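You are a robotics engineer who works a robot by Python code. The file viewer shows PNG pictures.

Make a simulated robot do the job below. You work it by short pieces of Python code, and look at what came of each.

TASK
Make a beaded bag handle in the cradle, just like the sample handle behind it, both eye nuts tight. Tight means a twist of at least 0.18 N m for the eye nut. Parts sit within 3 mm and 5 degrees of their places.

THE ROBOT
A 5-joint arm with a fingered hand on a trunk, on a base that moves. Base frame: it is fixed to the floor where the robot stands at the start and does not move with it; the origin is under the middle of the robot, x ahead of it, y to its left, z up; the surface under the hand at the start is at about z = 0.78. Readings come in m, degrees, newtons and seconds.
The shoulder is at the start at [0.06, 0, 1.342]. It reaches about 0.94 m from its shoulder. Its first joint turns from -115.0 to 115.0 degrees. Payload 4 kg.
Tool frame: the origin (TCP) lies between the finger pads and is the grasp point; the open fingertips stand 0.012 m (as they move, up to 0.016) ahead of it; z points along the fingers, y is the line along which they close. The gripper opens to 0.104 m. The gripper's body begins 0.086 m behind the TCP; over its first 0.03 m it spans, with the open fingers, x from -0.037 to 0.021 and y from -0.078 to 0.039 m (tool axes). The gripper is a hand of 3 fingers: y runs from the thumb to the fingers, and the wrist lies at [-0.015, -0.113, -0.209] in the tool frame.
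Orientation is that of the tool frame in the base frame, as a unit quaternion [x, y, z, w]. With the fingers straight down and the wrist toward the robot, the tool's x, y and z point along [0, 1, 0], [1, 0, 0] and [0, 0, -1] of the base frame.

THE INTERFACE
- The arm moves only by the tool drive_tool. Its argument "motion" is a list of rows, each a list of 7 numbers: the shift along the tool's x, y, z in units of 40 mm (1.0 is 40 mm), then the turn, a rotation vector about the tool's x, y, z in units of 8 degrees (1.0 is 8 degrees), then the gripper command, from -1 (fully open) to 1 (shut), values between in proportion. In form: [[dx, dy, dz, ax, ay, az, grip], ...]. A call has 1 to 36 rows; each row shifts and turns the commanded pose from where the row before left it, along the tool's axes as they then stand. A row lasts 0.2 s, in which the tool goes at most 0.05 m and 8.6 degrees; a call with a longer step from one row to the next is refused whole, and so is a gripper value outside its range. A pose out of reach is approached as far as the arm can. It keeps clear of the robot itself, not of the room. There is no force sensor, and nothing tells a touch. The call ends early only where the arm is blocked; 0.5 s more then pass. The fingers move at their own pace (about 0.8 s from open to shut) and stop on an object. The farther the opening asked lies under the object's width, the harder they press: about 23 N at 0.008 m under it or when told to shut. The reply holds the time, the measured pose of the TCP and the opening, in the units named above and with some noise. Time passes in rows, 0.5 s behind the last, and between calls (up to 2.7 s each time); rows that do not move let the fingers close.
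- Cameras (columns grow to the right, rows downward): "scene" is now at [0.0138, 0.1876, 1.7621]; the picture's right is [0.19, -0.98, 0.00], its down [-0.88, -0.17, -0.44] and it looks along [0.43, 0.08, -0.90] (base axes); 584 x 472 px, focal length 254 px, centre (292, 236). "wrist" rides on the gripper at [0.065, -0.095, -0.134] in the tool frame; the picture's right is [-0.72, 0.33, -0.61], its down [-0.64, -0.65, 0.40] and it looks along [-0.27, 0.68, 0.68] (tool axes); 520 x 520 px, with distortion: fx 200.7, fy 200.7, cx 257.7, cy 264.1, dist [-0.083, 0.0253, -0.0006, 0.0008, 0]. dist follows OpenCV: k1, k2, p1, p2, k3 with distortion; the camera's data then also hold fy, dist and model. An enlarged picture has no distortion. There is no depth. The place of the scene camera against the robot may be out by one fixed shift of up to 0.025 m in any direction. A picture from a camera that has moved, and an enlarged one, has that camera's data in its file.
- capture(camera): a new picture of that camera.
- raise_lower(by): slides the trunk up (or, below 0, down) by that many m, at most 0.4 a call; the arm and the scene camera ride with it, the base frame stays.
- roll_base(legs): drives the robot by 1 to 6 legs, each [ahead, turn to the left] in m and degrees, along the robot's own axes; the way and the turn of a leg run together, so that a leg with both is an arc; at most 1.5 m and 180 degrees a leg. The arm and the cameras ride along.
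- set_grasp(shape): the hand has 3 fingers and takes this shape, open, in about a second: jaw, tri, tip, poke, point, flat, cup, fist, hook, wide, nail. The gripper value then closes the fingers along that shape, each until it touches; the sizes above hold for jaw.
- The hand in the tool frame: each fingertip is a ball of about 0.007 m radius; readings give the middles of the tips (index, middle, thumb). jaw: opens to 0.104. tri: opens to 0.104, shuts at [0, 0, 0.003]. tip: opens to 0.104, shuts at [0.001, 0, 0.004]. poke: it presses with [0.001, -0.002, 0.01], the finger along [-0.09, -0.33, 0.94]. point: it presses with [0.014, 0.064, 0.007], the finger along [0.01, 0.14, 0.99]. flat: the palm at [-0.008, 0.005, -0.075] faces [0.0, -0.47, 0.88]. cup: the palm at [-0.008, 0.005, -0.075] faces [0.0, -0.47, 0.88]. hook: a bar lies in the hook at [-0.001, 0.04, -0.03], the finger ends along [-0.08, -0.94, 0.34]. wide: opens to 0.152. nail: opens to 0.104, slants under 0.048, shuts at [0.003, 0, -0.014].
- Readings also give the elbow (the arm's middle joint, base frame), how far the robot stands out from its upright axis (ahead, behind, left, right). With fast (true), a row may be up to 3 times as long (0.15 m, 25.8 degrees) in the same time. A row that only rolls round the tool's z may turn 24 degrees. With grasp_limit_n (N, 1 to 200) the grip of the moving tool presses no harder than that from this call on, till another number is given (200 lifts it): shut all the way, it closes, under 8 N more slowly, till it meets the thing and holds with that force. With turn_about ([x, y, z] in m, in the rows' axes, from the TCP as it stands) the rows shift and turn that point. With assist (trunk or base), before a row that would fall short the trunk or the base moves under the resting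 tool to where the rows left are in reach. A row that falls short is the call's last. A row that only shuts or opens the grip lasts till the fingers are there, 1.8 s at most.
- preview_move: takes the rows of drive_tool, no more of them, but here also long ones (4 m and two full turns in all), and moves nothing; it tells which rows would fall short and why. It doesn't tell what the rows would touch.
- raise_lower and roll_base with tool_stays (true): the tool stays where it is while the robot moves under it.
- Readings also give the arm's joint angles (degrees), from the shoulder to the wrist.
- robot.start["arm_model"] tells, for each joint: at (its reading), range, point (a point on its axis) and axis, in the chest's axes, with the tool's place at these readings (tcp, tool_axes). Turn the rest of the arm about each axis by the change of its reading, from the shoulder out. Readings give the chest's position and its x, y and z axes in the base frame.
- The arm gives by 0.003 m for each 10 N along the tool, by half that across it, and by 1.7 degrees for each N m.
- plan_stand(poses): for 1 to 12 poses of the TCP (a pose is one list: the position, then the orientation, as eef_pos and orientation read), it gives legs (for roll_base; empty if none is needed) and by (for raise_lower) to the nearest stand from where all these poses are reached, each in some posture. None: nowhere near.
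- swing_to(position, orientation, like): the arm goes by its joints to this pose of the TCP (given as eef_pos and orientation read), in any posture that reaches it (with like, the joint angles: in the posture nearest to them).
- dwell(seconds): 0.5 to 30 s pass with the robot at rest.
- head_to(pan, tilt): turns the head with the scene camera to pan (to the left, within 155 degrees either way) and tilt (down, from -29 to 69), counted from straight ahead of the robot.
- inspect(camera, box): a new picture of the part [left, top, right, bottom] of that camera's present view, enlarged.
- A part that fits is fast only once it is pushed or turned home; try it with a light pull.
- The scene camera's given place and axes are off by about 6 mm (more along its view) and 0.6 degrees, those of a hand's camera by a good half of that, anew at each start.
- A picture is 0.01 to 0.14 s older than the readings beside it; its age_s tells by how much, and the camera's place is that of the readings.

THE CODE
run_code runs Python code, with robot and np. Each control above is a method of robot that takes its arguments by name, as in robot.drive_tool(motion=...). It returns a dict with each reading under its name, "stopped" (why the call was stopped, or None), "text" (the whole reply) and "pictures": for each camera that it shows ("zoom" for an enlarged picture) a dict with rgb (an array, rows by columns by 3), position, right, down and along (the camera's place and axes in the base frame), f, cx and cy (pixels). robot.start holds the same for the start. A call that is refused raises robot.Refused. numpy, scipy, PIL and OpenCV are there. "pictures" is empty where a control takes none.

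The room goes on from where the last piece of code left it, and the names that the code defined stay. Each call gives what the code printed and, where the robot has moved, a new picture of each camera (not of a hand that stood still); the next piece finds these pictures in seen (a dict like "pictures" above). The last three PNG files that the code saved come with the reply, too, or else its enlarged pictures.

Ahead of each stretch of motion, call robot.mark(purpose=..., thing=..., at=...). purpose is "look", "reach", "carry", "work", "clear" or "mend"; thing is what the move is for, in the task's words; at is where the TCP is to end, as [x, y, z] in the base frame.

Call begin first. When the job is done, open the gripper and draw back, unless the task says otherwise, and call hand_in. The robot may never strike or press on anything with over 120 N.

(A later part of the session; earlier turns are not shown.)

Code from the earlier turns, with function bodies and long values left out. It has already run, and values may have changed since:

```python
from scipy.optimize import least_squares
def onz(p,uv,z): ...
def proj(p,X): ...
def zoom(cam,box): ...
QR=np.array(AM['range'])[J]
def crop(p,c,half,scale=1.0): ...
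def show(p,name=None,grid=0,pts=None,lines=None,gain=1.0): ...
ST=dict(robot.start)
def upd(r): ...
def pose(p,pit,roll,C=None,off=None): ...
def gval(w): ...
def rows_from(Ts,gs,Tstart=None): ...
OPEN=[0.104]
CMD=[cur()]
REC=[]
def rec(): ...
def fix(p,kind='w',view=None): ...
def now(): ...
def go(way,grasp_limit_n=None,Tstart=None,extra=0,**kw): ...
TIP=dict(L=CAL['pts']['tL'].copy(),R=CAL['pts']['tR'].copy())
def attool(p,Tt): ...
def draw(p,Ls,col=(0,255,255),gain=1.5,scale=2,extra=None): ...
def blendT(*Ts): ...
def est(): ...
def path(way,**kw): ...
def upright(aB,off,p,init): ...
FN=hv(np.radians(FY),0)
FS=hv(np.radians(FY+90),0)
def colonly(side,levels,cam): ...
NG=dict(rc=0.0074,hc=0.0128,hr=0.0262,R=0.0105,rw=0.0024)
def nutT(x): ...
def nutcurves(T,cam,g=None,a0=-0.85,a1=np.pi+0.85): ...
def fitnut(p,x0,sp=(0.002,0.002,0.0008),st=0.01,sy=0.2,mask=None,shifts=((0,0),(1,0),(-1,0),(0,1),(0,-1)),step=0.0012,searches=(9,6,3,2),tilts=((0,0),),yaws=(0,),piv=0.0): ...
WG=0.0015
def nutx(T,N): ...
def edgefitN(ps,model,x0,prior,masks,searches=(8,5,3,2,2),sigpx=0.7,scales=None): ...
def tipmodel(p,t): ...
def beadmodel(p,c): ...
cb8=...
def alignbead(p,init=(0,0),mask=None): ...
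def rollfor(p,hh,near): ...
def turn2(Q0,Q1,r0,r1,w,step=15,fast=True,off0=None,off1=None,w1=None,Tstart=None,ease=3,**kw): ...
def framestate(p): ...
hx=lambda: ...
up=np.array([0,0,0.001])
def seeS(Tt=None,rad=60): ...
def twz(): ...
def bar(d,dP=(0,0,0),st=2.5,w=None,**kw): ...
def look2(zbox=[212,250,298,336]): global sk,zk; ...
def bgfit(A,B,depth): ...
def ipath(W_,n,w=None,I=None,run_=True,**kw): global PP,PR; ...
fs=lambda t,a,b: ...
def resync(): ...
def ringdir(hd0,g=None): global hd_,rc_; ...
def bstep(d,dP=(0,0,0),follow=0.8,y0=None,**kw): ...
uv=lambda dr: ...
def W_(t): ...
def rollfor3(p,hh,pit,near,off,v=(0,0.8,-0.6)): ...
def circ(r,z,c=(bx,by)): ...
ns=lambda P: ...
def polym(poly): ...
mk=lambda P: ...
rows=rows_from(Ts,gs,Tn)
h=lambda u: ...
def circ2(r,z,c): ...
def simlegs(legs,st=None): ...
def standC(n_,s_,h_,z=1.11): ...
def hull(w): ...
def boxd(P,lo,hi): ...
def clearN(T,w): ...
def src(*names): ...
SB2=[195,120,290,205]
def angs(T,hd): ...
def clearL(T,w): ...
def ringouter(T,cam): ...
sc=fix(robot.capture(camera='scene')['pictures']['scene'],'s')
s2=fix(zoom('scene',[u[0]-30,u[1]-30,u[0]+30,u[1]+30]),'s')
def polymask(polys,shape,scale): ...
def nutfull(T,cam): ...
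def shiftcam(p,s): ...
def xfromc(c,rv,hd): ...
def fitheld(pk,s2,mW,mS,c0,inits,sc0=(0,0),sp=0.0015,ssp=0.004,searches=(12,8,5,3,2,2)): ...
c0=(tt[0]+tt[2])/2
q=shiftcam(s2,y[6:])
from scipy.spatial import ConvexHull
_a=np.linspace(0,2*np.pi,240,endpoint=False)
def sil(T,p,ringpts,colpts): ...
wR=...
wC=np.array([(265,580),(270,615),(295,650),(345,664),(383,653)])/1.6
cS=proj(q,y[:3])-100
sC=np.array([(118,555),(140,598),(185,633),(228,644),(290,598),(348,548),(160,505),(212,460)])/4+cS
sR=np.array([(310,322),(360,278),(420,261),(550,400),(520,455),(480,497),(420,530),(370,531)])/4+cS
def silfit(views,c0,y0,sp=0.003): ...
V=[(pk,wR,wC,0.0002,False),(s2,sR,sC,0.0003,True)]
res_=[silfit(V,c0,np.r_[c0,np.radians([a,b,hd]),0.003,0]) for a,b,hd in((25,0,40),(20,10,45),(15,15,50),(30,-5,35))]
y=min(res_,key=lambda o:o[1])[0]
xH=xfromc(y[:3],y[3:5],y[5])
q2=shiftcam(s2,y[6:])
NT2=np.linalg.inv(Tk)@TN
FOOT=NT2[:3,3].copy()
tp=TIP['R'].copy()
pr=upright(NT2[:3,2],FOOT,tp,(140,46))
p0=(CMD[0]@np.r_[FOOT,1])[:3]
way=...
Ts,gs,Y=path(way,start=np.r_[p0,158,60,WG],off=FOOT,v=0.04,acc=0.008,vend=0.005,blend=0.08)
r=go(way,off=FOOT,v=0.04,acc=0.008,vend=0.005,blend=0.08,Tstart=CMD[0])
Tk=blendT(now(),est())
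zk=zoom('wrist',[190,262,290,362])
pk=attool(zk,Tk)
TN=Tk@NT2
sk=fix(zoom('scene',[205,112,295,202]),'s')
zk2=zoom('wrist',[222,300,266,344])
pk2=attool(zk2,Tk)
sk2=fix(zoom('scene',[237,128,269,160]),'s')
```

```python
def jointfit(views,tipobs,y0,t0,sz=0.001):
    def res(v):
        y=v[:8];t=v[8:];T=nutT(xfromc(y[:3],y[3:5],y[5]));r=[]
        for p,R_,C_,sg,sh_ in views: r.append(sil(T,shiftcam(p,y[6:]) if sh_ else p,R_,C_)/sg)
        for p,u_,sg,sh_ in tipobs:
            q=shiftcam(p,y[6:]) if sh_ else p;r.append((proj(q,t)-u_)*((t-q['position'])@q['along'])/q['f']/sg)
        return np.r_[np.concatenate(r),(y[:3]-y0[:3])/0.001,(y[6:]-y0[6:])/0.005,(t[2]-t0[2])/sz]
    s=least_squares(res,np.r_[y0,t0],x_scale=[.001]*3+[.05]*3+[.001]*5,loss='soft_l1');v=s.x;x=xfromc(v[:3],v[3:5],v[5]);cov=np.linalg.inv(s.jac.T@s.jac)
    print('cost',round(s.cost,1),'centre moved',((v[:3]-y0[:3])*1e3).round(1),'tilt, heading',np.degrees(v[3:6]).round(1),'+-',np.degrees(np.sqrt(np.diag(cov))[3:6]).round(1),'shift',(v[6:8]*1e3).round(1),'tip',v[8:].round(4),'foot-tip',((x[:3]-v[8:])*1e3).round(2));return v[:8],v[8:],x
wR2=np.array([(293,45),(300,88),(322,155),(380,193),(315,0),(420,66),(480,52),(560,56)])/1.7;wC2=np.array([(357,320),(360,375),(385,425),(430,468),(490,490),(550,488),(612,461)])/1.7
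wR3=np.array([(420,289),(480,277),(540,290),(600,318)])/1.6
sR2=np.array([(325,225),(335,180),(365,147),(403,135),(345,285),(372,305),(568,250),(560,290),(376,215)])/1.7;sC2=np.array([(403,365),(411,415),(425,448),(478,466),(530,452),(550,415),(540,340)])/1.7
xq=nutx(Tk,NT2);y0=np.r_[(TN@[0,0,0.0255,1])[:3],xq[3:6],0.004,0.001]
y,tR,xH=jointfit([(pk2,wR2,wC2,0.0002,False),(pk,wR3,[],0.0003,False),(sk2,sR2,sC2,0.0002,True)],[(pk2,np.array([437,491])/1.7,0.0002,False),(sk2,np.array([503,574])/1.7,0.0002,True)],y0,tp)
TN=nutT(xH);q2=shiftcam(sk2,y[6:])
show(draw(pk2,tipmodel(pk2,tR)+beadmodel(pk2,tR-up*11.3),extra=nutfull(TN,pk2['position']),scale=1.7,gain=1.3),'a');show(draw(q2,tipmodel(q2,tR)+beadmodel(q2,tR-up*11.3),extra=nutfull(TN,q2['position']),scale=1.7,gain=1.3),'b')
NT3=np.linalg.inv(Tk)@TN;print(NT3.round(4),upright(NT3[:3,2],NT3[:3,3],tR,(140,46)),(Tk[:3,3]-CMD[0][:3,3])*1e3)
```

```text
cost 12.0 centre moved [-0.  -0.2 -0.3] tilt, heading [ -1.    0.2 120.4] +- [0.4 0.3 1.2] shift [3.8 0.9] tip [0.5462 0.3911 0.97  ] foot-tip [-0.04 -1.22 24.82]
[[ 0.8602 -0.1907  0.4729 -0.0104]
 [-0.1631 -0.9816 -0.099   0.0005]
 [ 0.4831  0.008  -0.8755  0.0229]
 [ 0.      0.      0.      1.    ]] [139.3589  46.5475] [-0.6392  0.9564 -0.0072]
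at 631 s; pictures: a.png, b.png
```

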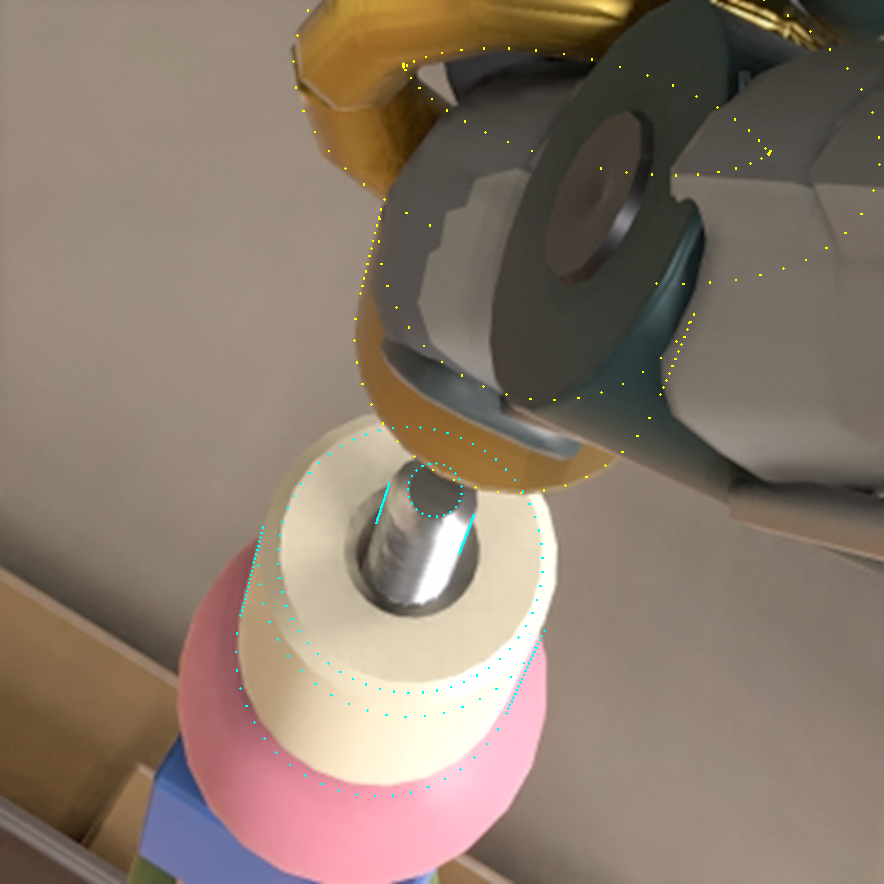

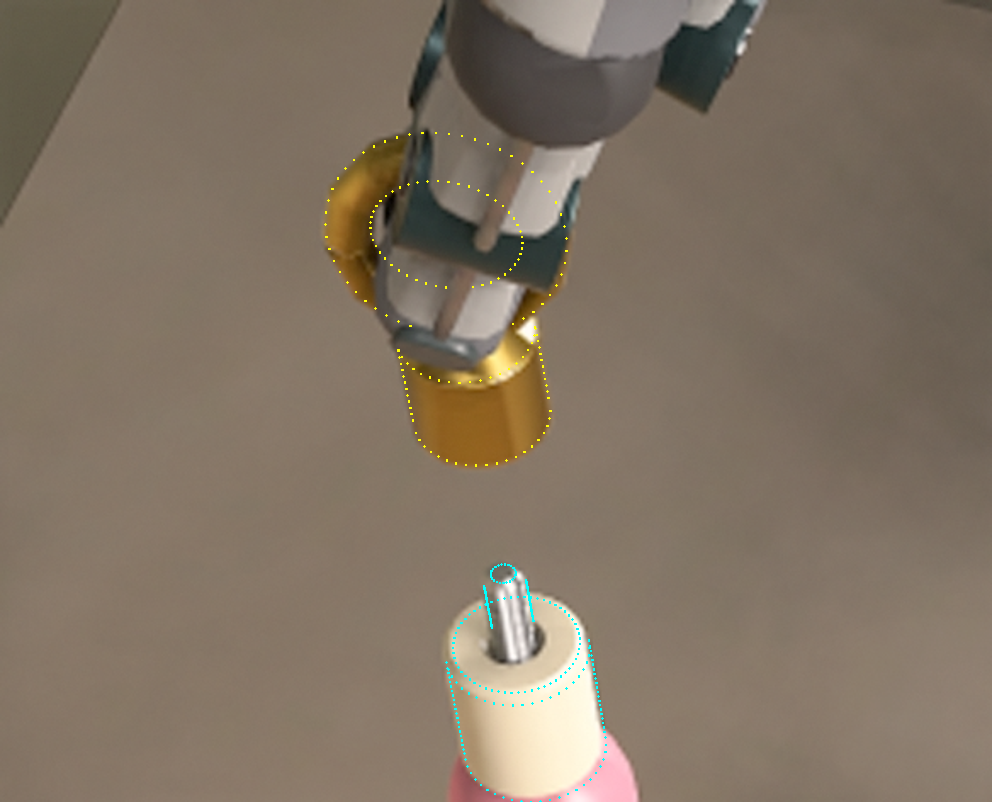

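```python
mB=lambda P:((P[:,1]*1.7>500)|(P[:,0]*1.7<360))*1.0
xb,qs=edgefitN([pk2,q2],lambda x,p:beadmodel(p,x),tR-up*10.6,lambda x:(x-(tR-up*10.6))/0.002,[mB,None],searches=(6,4,2,2));print('top bead - tip',((xb-tR)*1e3).round(2),qs)
dB=xb-tR;tp=tR.copy();cb8=xb.copy();FOOT=NT3[:3,3].copy();pr=upright(NT3[:3,2],FOOT,tp,(140,46))
pc=(CMD[0]@np.r_[FOOT,1])[:3];tgt=pc-(xH[:3]-tR)+up*2.2;print(tgt)
r=go([(*tgt,*pr,WG)],off=FOOT,v=0.008,acc=0.003,vend=0.0012,Tstart=CMD[0]);PP,PR=pr
def heldlook():
    global Tk,pk2,sk2,TN
    Tk=blendT(now(),est());pk2=attool(zoom('wrist',[222,296,266,340]),Tk);sk2=fix(zoom('scene',[237,134,269,166]),'s');TN=Tk@NT3
heldlook();q2=shiftcam(sk2,y[6:])
show(draw(pk2,beadmodel(pk2,cb8),extra=nutfull(TN,pk2['position']),scale=1.7,gain=1.3),'a');show(draw(q2,tipmodel(q2,tR)+beadmodel(q2,cb8),extra=nutfull(TN,q2['position']),scale=1.7,gain=1.3),'b');print(r['fingertips'],(TN[:3,3]-tR)*1e3)
```

```text
top bead - tip [  0.33   0.37 -10.85] [0.7669172932330827, 0.3310810810810811]
[0.5468 0.3902 0.9722]
t 632.8 pos [0.5473 0.3904 0.9966] err mm [-2.   1.2 -0.6] deg [-0.43  0.22  0.07] open 0.0
   cam-cmd mm [-1.6  0.8  0.1] deg [-0.39  0.17  0.1 ] 8 rows
[[0.0027, 0.0036, 0.0041], [-0.0093, -0.0033, -0.0556], [0.0, -0.0058, 0.0024]] [-0.5072 -0.4158  2.3255]
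at 633 s; pictures: scene, wrist, a.png, b.png
```

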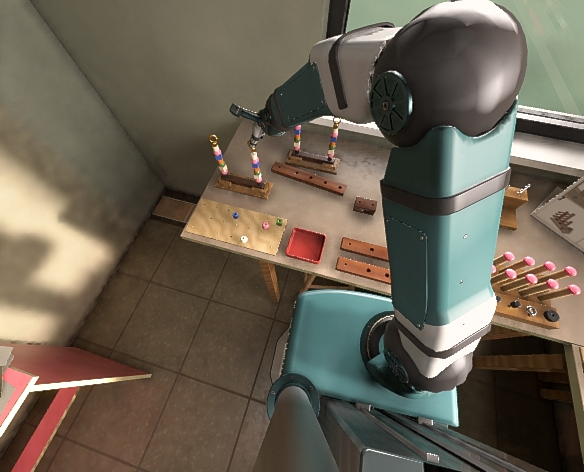

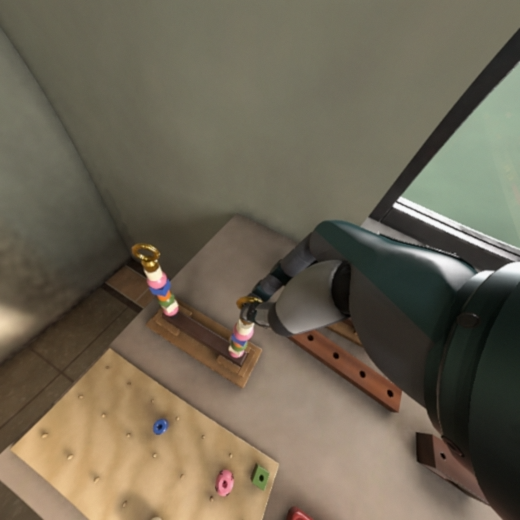

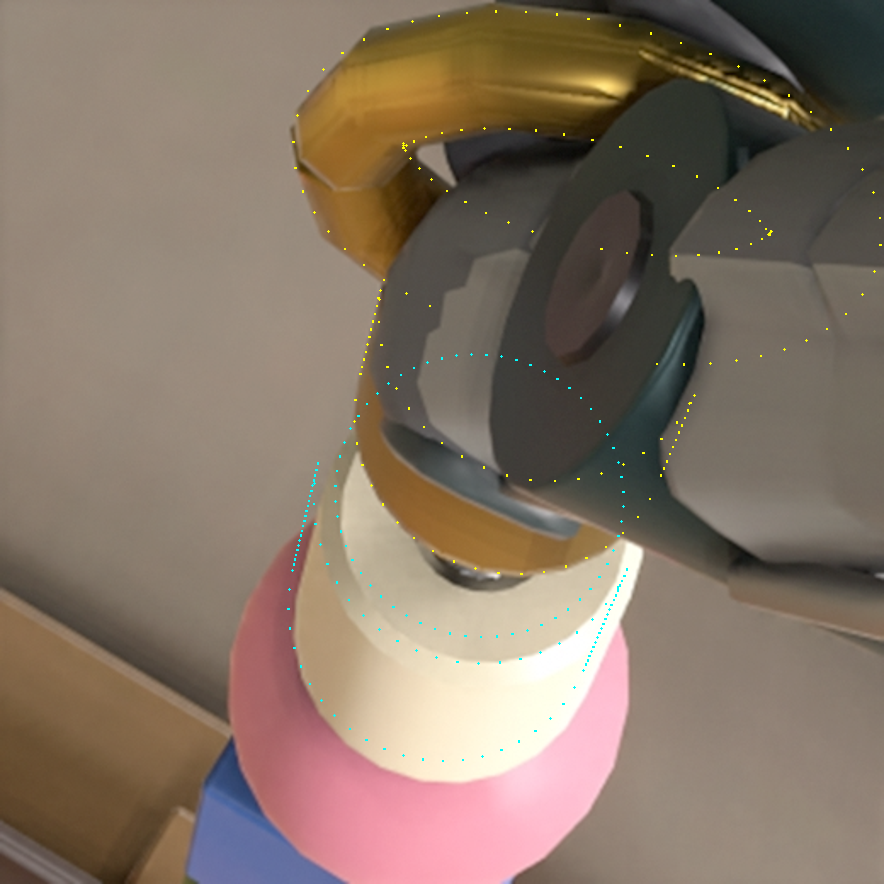

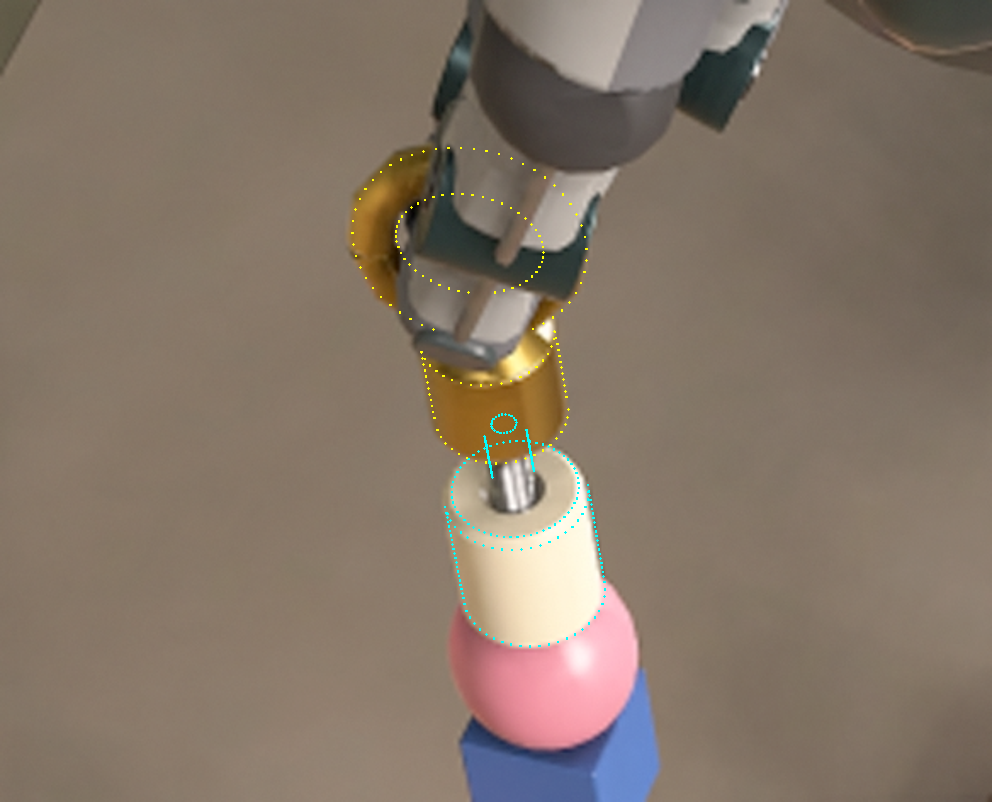

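```python
def heldoff(mBw,mNs,init=(0,0,0)):
    q2=shiftcam(sk2,y[6:]);q2=alignbead(q2,mask=lambda P:(P[:,1]*1.7>500)*1.0)
    def model(d,p): return [c-d for c in beadmodel(p,cb8)] if p is pk2 else [c+d for c in nutfull(TN,p['position'])]
    best=None
    for a in(0,-0.001,0.001):
        d,qs=edgefitN([pk2,q2],model,np.array(init)+np.array(pk2['down'])*a,lambda d:d/0.003,[mBw,mNs],searches=(8,5,3,2),scales=[1,0.5])
        if best is None or sum(qs)>sum(best[1]): best=(d,qs)
    d,qs=best;o=TN[:3,3]+d-tR;print('hand off',(d*1e3).round(2),np.round(qs,2),'foot - tip',(o*1e3).round(2),'n,s',(np.array([o@FN,o@FS])*1e3).round(2))
    show(draw(pk2,model(d,pk2),extra=nutfull(TN,pk2['position']),scale=1.7,gain=1.3),'a');show(draw(q2,tipmodel(q2,tR)+beadmodel(q2,cb8),extra=model(d,q2),scale=1.7,gain=1.3),'b');return o
mBw=polymask([[(250,440),(345,440),(380,520),(440,580),(560,595),(640,545),(700,560),(640,820),(260,820)]],pk2['rgb'].shape,1.7)
mNs=polymask([[(330,140),(430,135),(425,215),(392,215),(392,310),(340,310)],[(410,362),(470,385),(530,365),(540,325),(585,325),(585,475),(410,475)],[(580,235),(600,235),(600,300),(577,300)]],sk2['rgb'].shape,1.7)
o=heldoff(mBw,mNs)
```

```text
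bead shows off [-0.35  0.06] 0.68
hand off [ 0.92  1.06 -0.91] [0.62 0.52] foot - tip [0.41 0.65 1.41] n,s [0.55 0.53]
at 633 s; pictures: a.png, b.png
```

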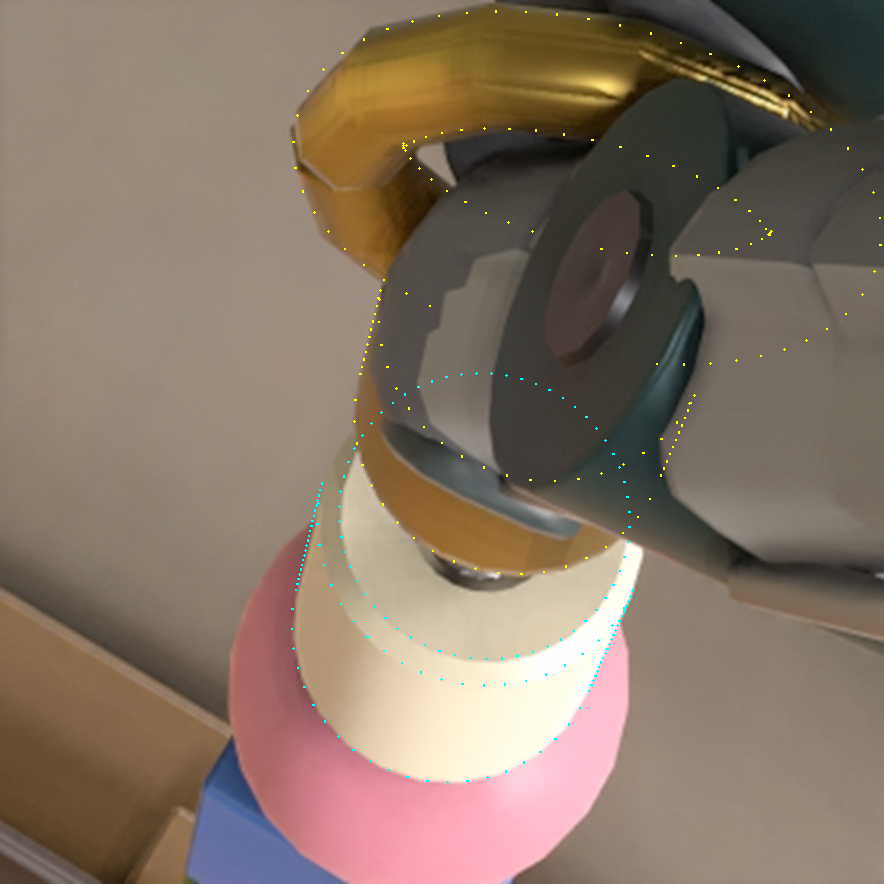

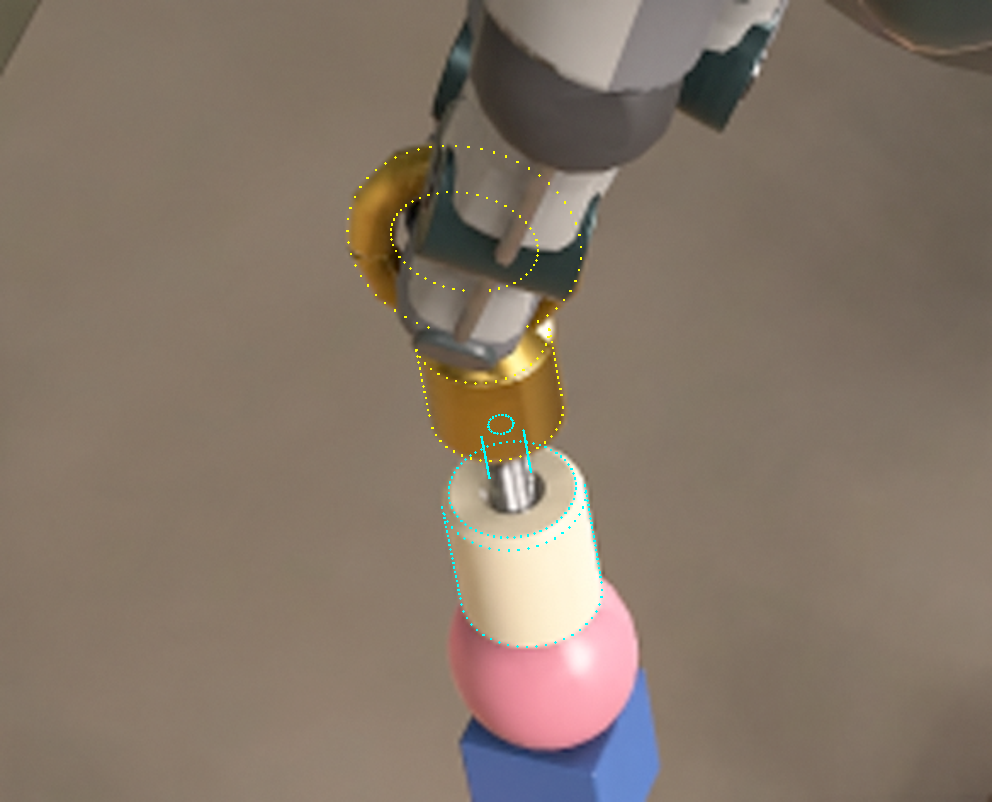

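```python
pc=(CMD[0]@np.r_[FOOT,1])[:3];p1=pc+np.array([-0.0004,-0.00055,-0.0005]);p2=p1+up*(-7.3)
r=go([(*p1,PP,PR,WG),(*p2,PP,PR,WG)],off=FOOT,v=0.0013,acc=0.001,vend=0.0006,blend=0,Tstart=CMD[0])
heldlook();q2=shiftcam(sk2,y[6:])
show(draw(pk2,beadmodel(pk2,cb8),extra=nutfull(TN,pk2['position']),scale=1.7,gain=1.3),'a');show(draw(q2,tipmodel(q2,tR)+beadmodel(q2,cb8),extra=nutfull(TN,q2['position']),scale=1.7,gain=1.3),'b');print(r['fingertips'],(TN[:3,3]-tR)*1e3)
sk=fix(zoom('scene',SB2),'s');framestate(sk)
```

```text
t 634.5 pos [0.5474 0.3891 0.9886] err mm [-1.5  0.5 -0.8] deg [-0.43  0.22  0.07] open 0.0
   cam-cmd mm [-1.3  0.3  1. ] deg [-0.32  0.08  0.22] 8 rows
[[0.0027, 0.0036, 0.0041], [-0.0093, -0.0033, -0.0556], [0.0, -0.0058, 0.0024]] [-0.6008 -1.3114 -4.9346]
frame (right, down mm) L1: [2.5 0.6] L5: [2.4 1. ] R1: [1.3 0.2] R5: [2.2 0.6]
at 635 s; pictures: scene, wrist, a.png, b.png
```

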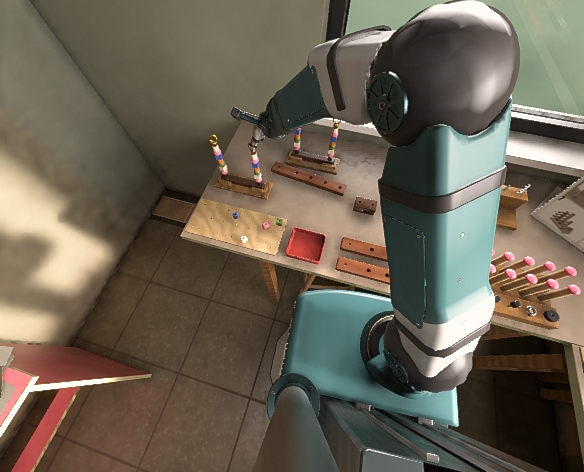

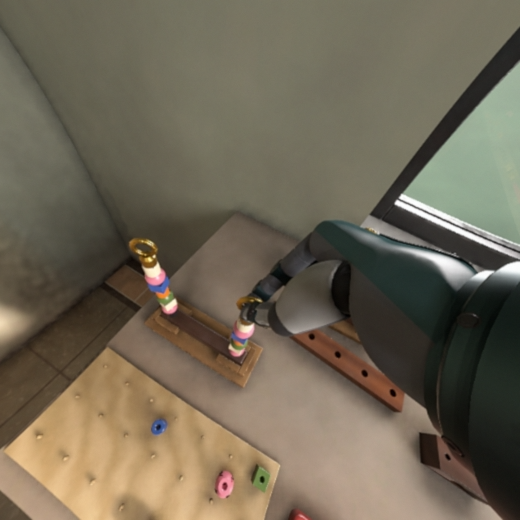

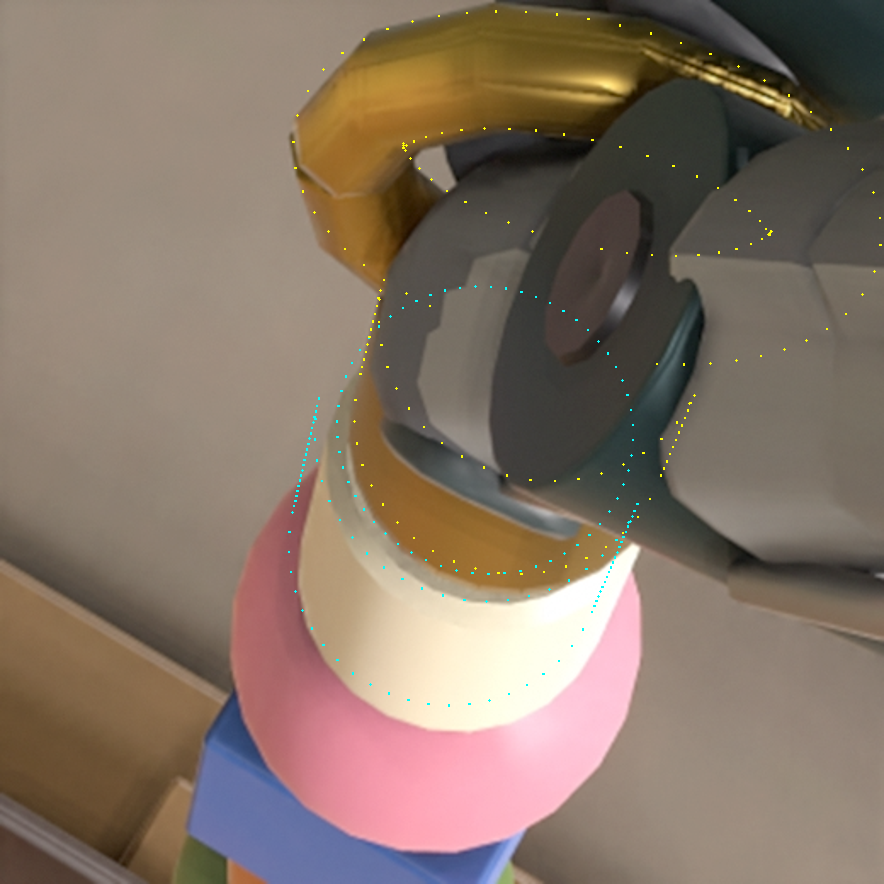

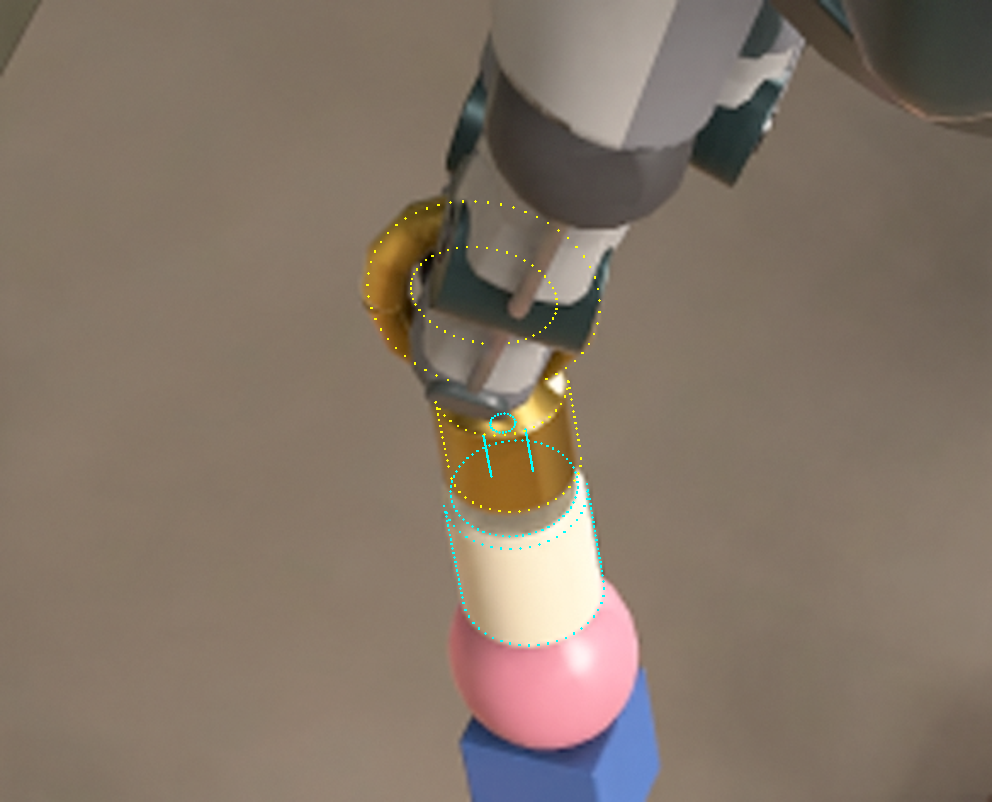

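```python
print(QR);print('rod in command coordinates',p2+up*5.8)
robot.mark(purpose='clear',thing='second eye nut',at=[float(v) for v in CMD[0][:3,3]+up*35])
Tc=CMD[0].copy();Ts=[];ws=[0.004,0.006,0.008,0.011,0.014,0.018,0.022,0.026]
for w in ws:
    T=Tc.copy();T[2,3]+=min(w-0.0015,0.008)*0.1;Ts.append(T)
r=upd(robot.drive_tool(motion=rows_from(Ts,[gval(w) for w in ws],CMD[0])));CMD[0]=Ts[-1];OPEN[0]=ws[-1];rec();print(r['opening'],r['fingertips'])
heldlook();q2=shiftcam(sk2,y[6:]);pk=attool(zoom('wrist',[212,262,298,348]),Tk)
x0=np.r_[tR-up*8.5,0,0,np.radians(120)];xs=fitnut(q2,x0,sp=(0.0004,0.0004,0.002),st=0.02,yaws=(-0.1,0,0.1),step=0.0008)
print('foot - tip',((xs[:3]-tR)*1e3).round(1))
show(draw(pk,nutfull(nutT(xs),pk['position']),scale=1.6,gain=1.3),'a');show(draw(q2,beadmodel(q2,cb8),extra=nutfull(nutT(xs),q2['position']),scale=1.7,gain=1.3),'b')
```

```text
[[-112.  112.]
 [ -18.  155.]
 [   2.  147.]
 [-115.  115.]
 [-172.  172.]]
rod in command coordinates [0.5464 0.3896 0.9702]
0.0258 [[0.0003, 0.02, 0.003], [-0.0088, -0.0039, -0.047], [0.0, -0.0202, 0.0027]]
nut fit 0.51 foot [0.5459 0.3913 0.9614] moved [-0.3  0.3 -0.1] tilt [-0.5  0.5] heading 121.0
foot - tip [-0.3  0.3 -8.6]
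at 637 s; pictures: scene, wrist, a.png, b.png
```

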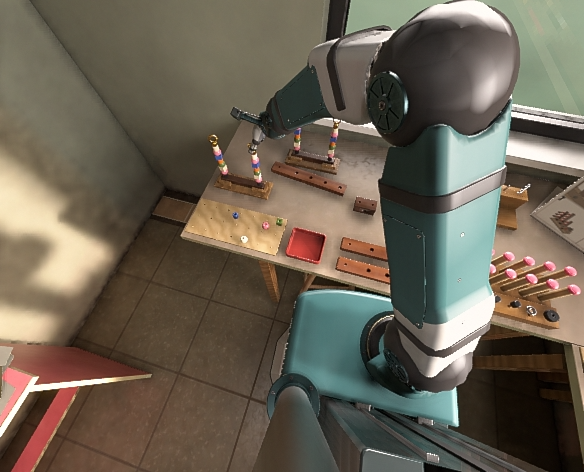

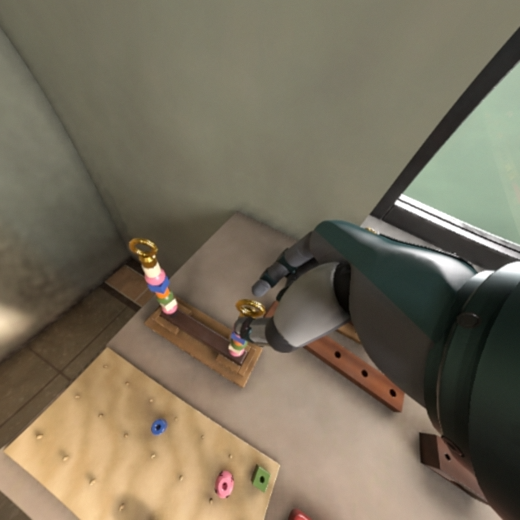

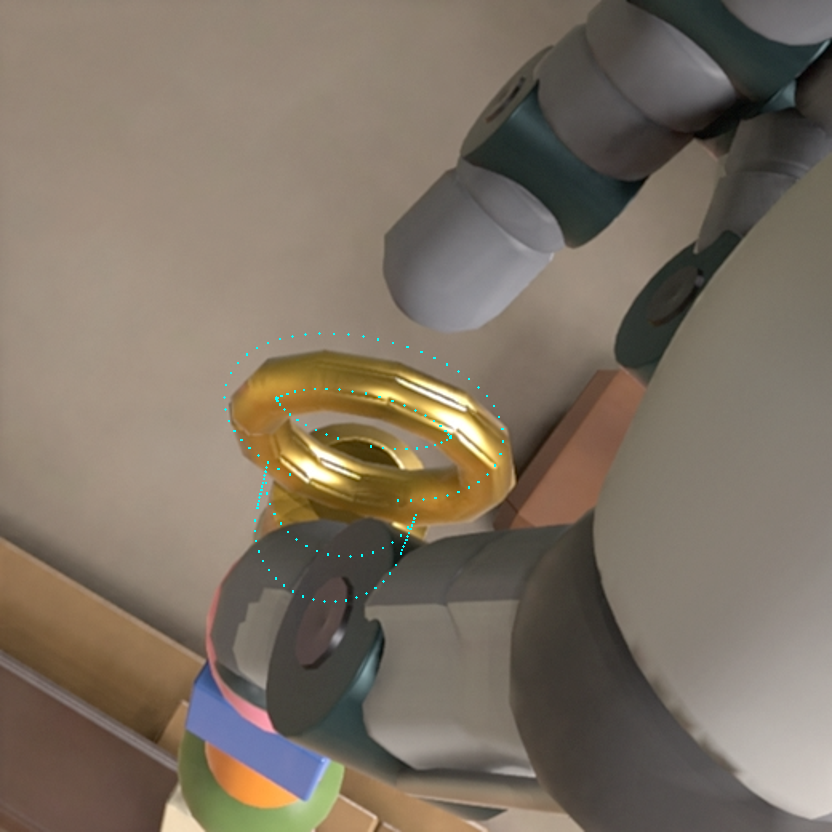

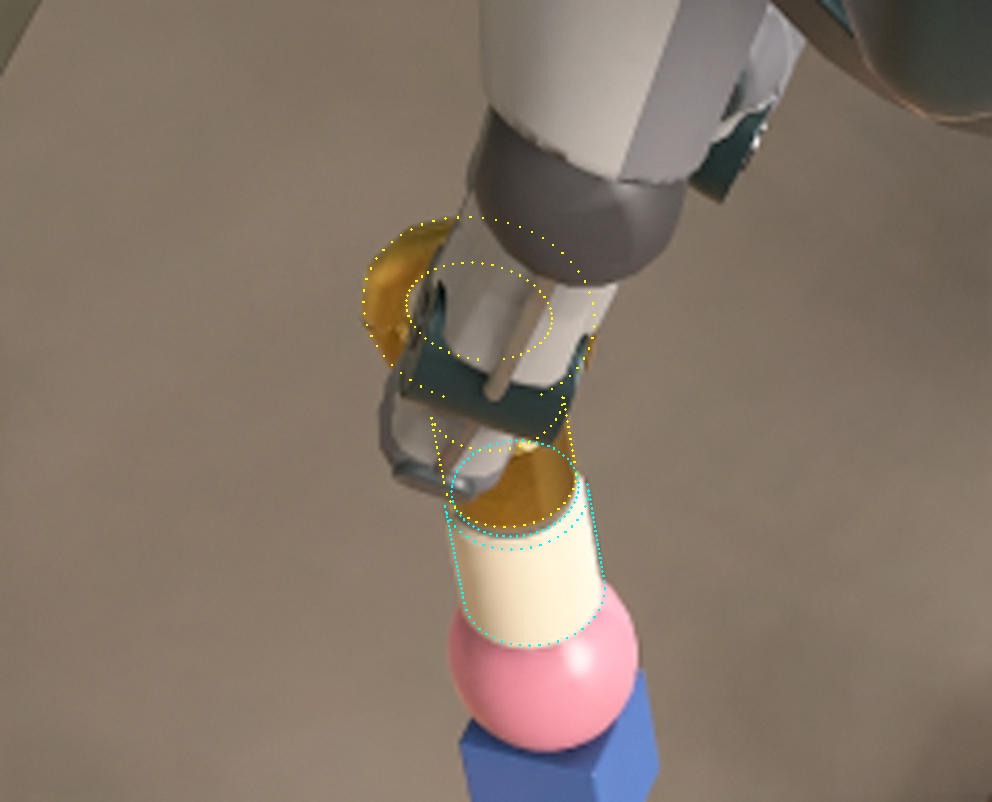

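```python
OQ2=np.array([-0.0056,0,0.0035]);tp=tR.copy();RN=np.array([0.5462,0.3903,0.9700-0.0086+0.0255]);hd_=121.0
Qh=RN+up*36;r1=rollfor(RN,hd_-18-90,-136);print(r1)
robot.mark(purpose='reach',thing='second eye nut',at=[float(v) for v in RN])
pa=(CMD[0]@np.r_[OQ2,1])[:3]
way=[(*(pa+up*24),PP,PR,0.026),(*(Qh+up*2),165,-20,0.03),(*Qh,180,r1,0.03)]
Ts,gs,Y=path(way,start=np.r_[pa,PP,PR,0.026],off=OQ2,v=0.03,w=18,acc=0.008,blend=0.03)
print(len(Ts),[clearL(T,0.03) for T in Ts]);print(((Y[:,:3]-RN)*1e3).round(0).tolist()[:6],Y[:6,3:5].round(0).tolist())
rows=rows_from(Ts,gs,CMD[0]);print(np.abs(rows).max(0).round(2),robot.preview_move(motion=rows)['text'][:60])
for ro in range(-172,173,43):
    T,q,ok=pose(RN,180,ro,off=OQ2);print(ro,ok,q.round(0),clearL(T,0.042))
```

```text
-316.6125798656879
not ok rows [(15, array([ -42.,   33.,   84.,   57., -188.])), (16, array([ -41.,   34.,   83.,   58., -205.])), (17, array([ -40.,   35.,   80.,   60., -223.]))]
Traceback (most recent call last):
  File "code355", line 6, in <module>
    Ts,gs,Y=path(way,start=np.r_[pa,PP,PR,0.026],off=OQ2,v=0.03,w=18,acc=0.008,blend=0.03)
            ~~~~^^^^^^^^^^^^^^^^^^^^^^^^^^^^^^^^^^^^^^^^^^^^^^^^^^^^^^^^^^^^^^^^^^^^^^^^^^
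  File "code47", line 5, in path
    assert all(pose(y[:3],y[3],y[4],kw.get('C'),kw.get('off'))[2] for y in Y),'out of reach'
           ~~~^^^^^^^^^^^^^^^^^^^^^^^^^^^^^^^^^^^^^^^^^^^^^^^^^^^^^^^^^^^^^^^
AssertionError: out of reach
at 637 s; pictures: none, as the robot has not moved
```

```python
def rollhx(hxw,near):
    r=rollfor(RN,hxw-90,near);return (r-near+90)%180-90+near
r1=rollhx(hd_-18,-136);print(r1)
way=[(*(pa+up*24),PP,PR,0.026),(*(Qh+up*2),165,-20,0.03),(*Qh,180,r1,0.03)]
Ts,gs,Y=path(way,start=np.r_[pa,PP,PR,0.026],off=OQ2,v=0.03,w=18,acc=0.008,blend=0.03)
print(len(Ts),[clearL(T,0.03) for T in Ts]);print(((Y[:,:3]-RN)*1e3).round(0).tolist()[:6],Y[:6,3:5].round(0).tolist())
rows=rows_from(Ts,gs,CMD[0]);print(np.abs(rows).max(0).round(2),robot.preview_move(motion=rows)['text'][:60],np.degrees(np.arctan2(Ts[-1][1,0],Ts[-1][0,0])))
for ro in range(-172,173,43):
    T,q,ok=pose(RN,180,ro,off=OQ2);print(ro,ok,q.round(0),clearL(T,0.042),round((np.degrees(np.arctan2(T[1,0],T[0,0]))+ro)%360,1))
```

```text
-136.6125798656879
15 [103, 103, 101, 93, 81, 64, 53, 52, 60, 75, 90, 101, 110, 113, 114]
[[3.0, -5.0, 2.0], [3.0, -5.0, 12.0], [3.0, -4.0, 22.0], [2.0, -3.0, 27.0], [1.0, -2.0, 31.0], [1.0, -1.0, 35.0]] [[139.0, 46.0], [140.0, 45.0], [143.0, 38.0], [148.0, 23.0], [155.0, 7.0], [161.0, -10.0]]
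[0.13 0.04 0.22 0.79 1.43 1.99 0.5 ] every row is in reach
fingertips at the last pose, as now be -70.59789375149408
-172 True [ -43.   40.   77.   63. -172.] 96 151.1
-129 True [ -45.   43.   71.   65. -129.] 101 153.0
-86 True [-45.  49.  61.  70. -86.] 64 153.2
-43 True [-43.  54.  52.  74. -43.] 21 151.5
0 True [-41.  55.  50.  75.   0.] 54 148.9
43 True [-39.  51.  58.  71.  43.] 100 146.7
86 True [-38.  45.  68.  67.  86.] 85 146.2
129 True [-39.  41.  76.  63. 129.] 81 147.6
172 True [-42.  39.  78.  62. 172.] 91 150.1
at 637 s; pictures: scene, wrist
```

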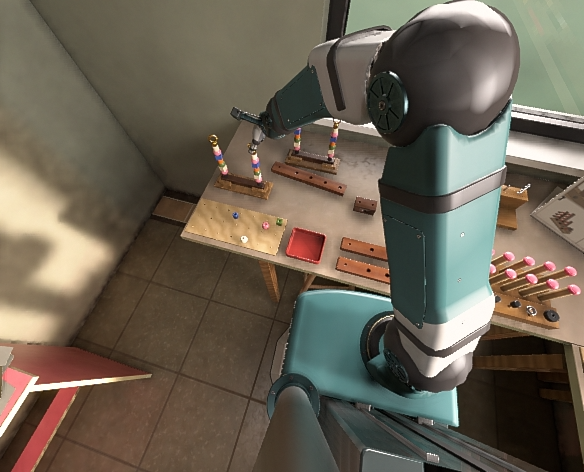

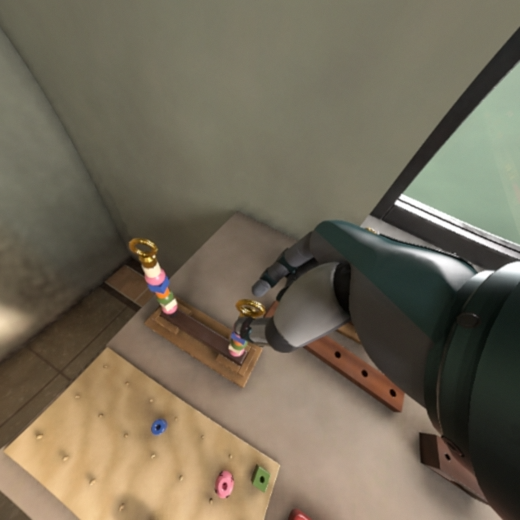

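```python
r=upd(robot.drive_tool(motion=rows,fast=True));CMD[0]=Ts[-1];PP,PR=180,r1
r=upd(robot.set_grasp(shape='jaw'));OPEN[0]=0.104;Tk=rec();print(r['t'],r['joint angles'],'cam-cmd',((Tk[:3,3]-CMD[0][:3,3])*1e3).round(1))
Tk=blendT(now(),est());pw=attool(robot.capture(camera='wrist')['pictures']['wrist'],Tk);u=proj(pw,RN-up*6);print(u)
z2=attool(zoom('wrist',[u[0]-43,u[1]-43,u[0]+43,u[1]+43]),Tk)
xr=fitnut(z2,np.r_[RN-up*25.5,0,0,np.radians(121)],sp=(0.004,0.004,0.0008),st=0.005,step=0.0015,yaws=(-0.1,0,0.1),searches=(14,9,5,3,2))
show(draw(z2,nutcurves(nutT(xr),z2['position']),scale=1.6,gain=1.4),'a');print('Tk-cmd',((Tk[:3,3]-CMD[0][:3,3])*1e3).round(1))
sk=fix(zoom('scene',SB2),'s');framestate(sk);show(draw(sk,[],scale=1.7,gain=1.4),'b')
```

```text
641.7 [-44.8, 40.5, 0.0, 70.4, 0.0, 69.4, -136.5] cam-cmd [-0.8  2.3 -0.7]
[243.912  297.9111]
nut fit 0.66 foot [0.545  0.3917 0.9614] moved [-1.2  1.4 -0. ] tilt [ 0.3 -0.2] heading 114.4
Tk-cmd [-0.5  1.5 -0.5]
frame (right, down mm) L1: [2.4 0.9] L5: [2.3 1.2] R1: [1.9 1.3] R5: [2.  0.9]
at 645 s; pictures: scene, wrist, a.png, b.png
```

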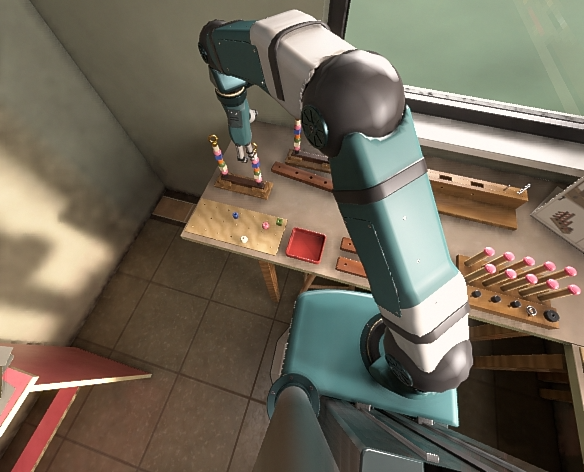

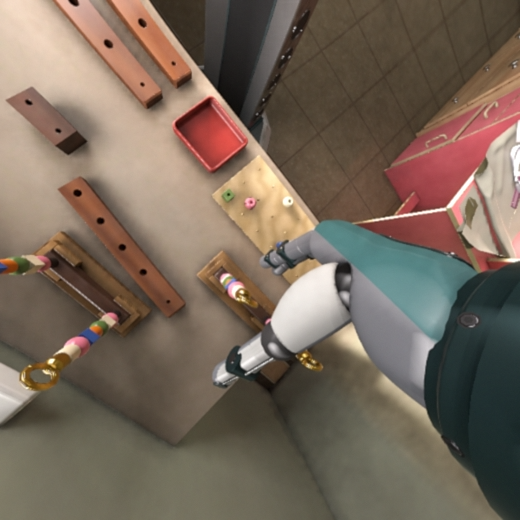

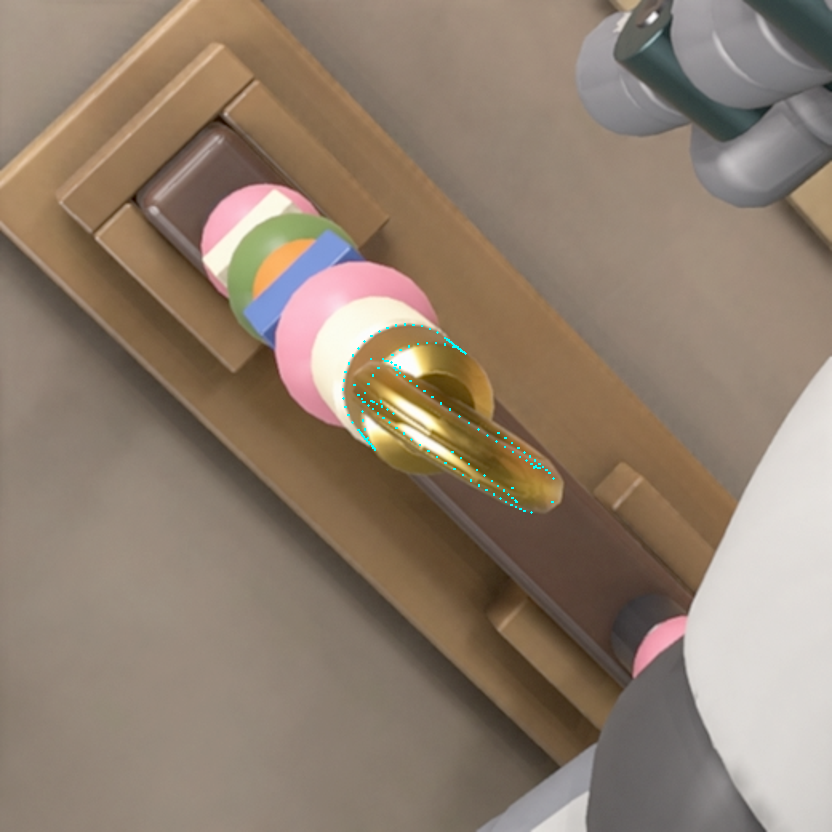

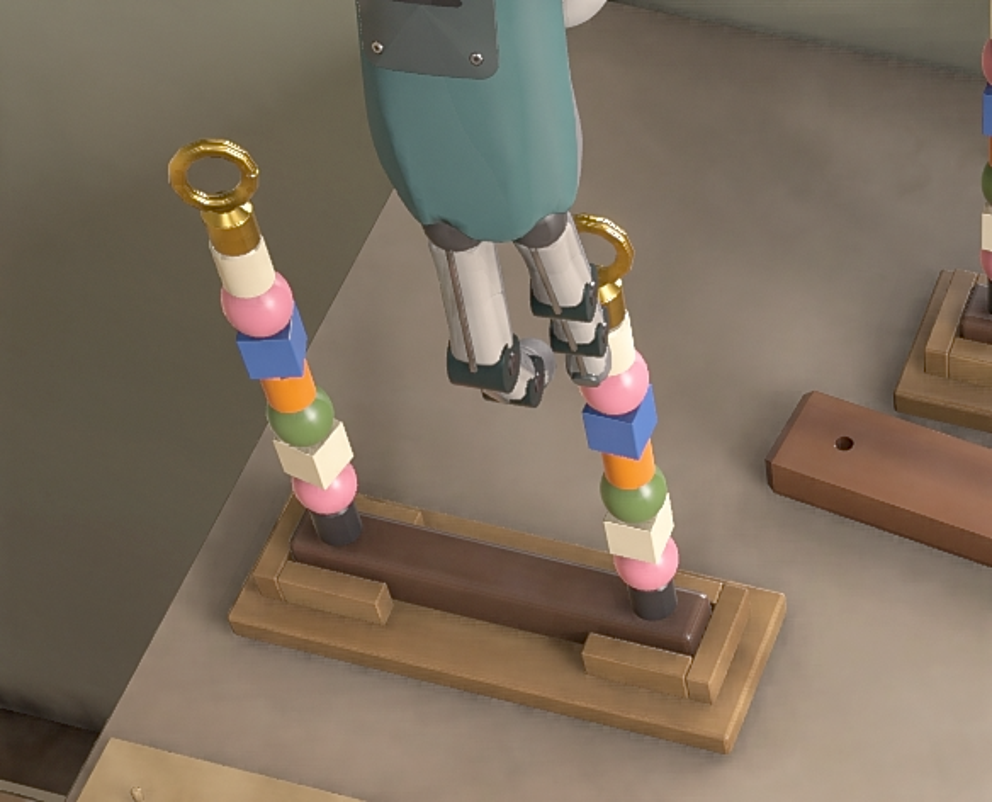

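```python
RN=np.array([0.5458,0.3902,0.9869]);Q2=RN+up*1.5;RO=r1
Ts=[];gs=[]
for t,w in zip((0.03,0.12,0.28,0.48,0.68,0.85,0.96,1,1,1,1),(0.07,0.045,0.032,0.028,0.026,0.024,0.022,0.018,0.013,0.009,0.009)):
    Ts.append(pose(Qh+(Q2-Qh)*t,180,RO,off=OQ2)[0]);gs.append(gval(w))
r=upd(robot.drive_tool(motion=rows_from(Ts,gs,CMD[0]),grasp_limit_n=4));CMD[0]=Ts[-1];OPEN[0]=0.009;rec();print(r['t'],r['opening'],(np.array(r['fingertips'])*1e3).round(1).tolist())
robot.mark(purpose='work',thing='second eye nut',at=[float(v) for v in RN])
TURN=[]
def fstep(d,dQ=(0,0,0),st=8,w=0.009,lag=15):
    global RO,Q2,RN,PR
    dz=up*(-0.8*d/360);Qn=Q2+np.array(dQ,float)+dz;r=turn2(Q2,Qn,RO,RO+d,w,step=st,fast=False,off0=OQ2);RO+=d;Q2=Qn;RN=RN+dz;PR=RO
    R_=REC[-1];print('hx',round(hx(),1),'roll cmd-read',round(RO-ST['joint angles'][-1],2));flook(lag);return r
def flook(lag=15,zbox=[212,255,298,341]):
    global sk,zk,pk,Tk
    Tk=blendT(now(),est());zk=zoom('wrist',zbox);pk=attool(zk,Tk);sk=fix(zoom('scene',SB2),'s');framestate(sk)
    s3=shiftcam(fix(zoom('scene',[233,128,273,164]),'s'),[0.0035,0.0009]);TN=nutT(np.r_[RN-up*25.5,0,0,np.radians(hx()+lag)])
    a=draw(crop(pk,proj(pk,RN-up*5),200),nutcurves(TN,pk['position']),scale=1.75,gain=1.4);b=draw(s3,[],scale=700/s3['rgb'].shape[0],gain=1.4);show(np.hstack([a[:700],b[:700]]),'a')
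fstep(56,st=7)
```

```text
650.8 0.0162 [[5.3, 12.8, 3.0], [-10.6, 14.0, 3.0], [0.0, -14.1, 1.9]]
t 653.3 11 rows; open 0.0161 roll -80.5 tips [[5.3, 12.8, 3.0], [-11.4, 13.3, 3.6], [1.1, -14.1, 3.4]] cam-cmd [-1.5  2.1  0.3]
hx -126.3 roll cmd-read -0.11
frame (right, down mm) L1: [2.4 0.7] L5: [2.4 1.1] R1: [1.9 1.3] R5: [2.  0.8]
at 653 s; pictures: scene, wrist, a.png
```

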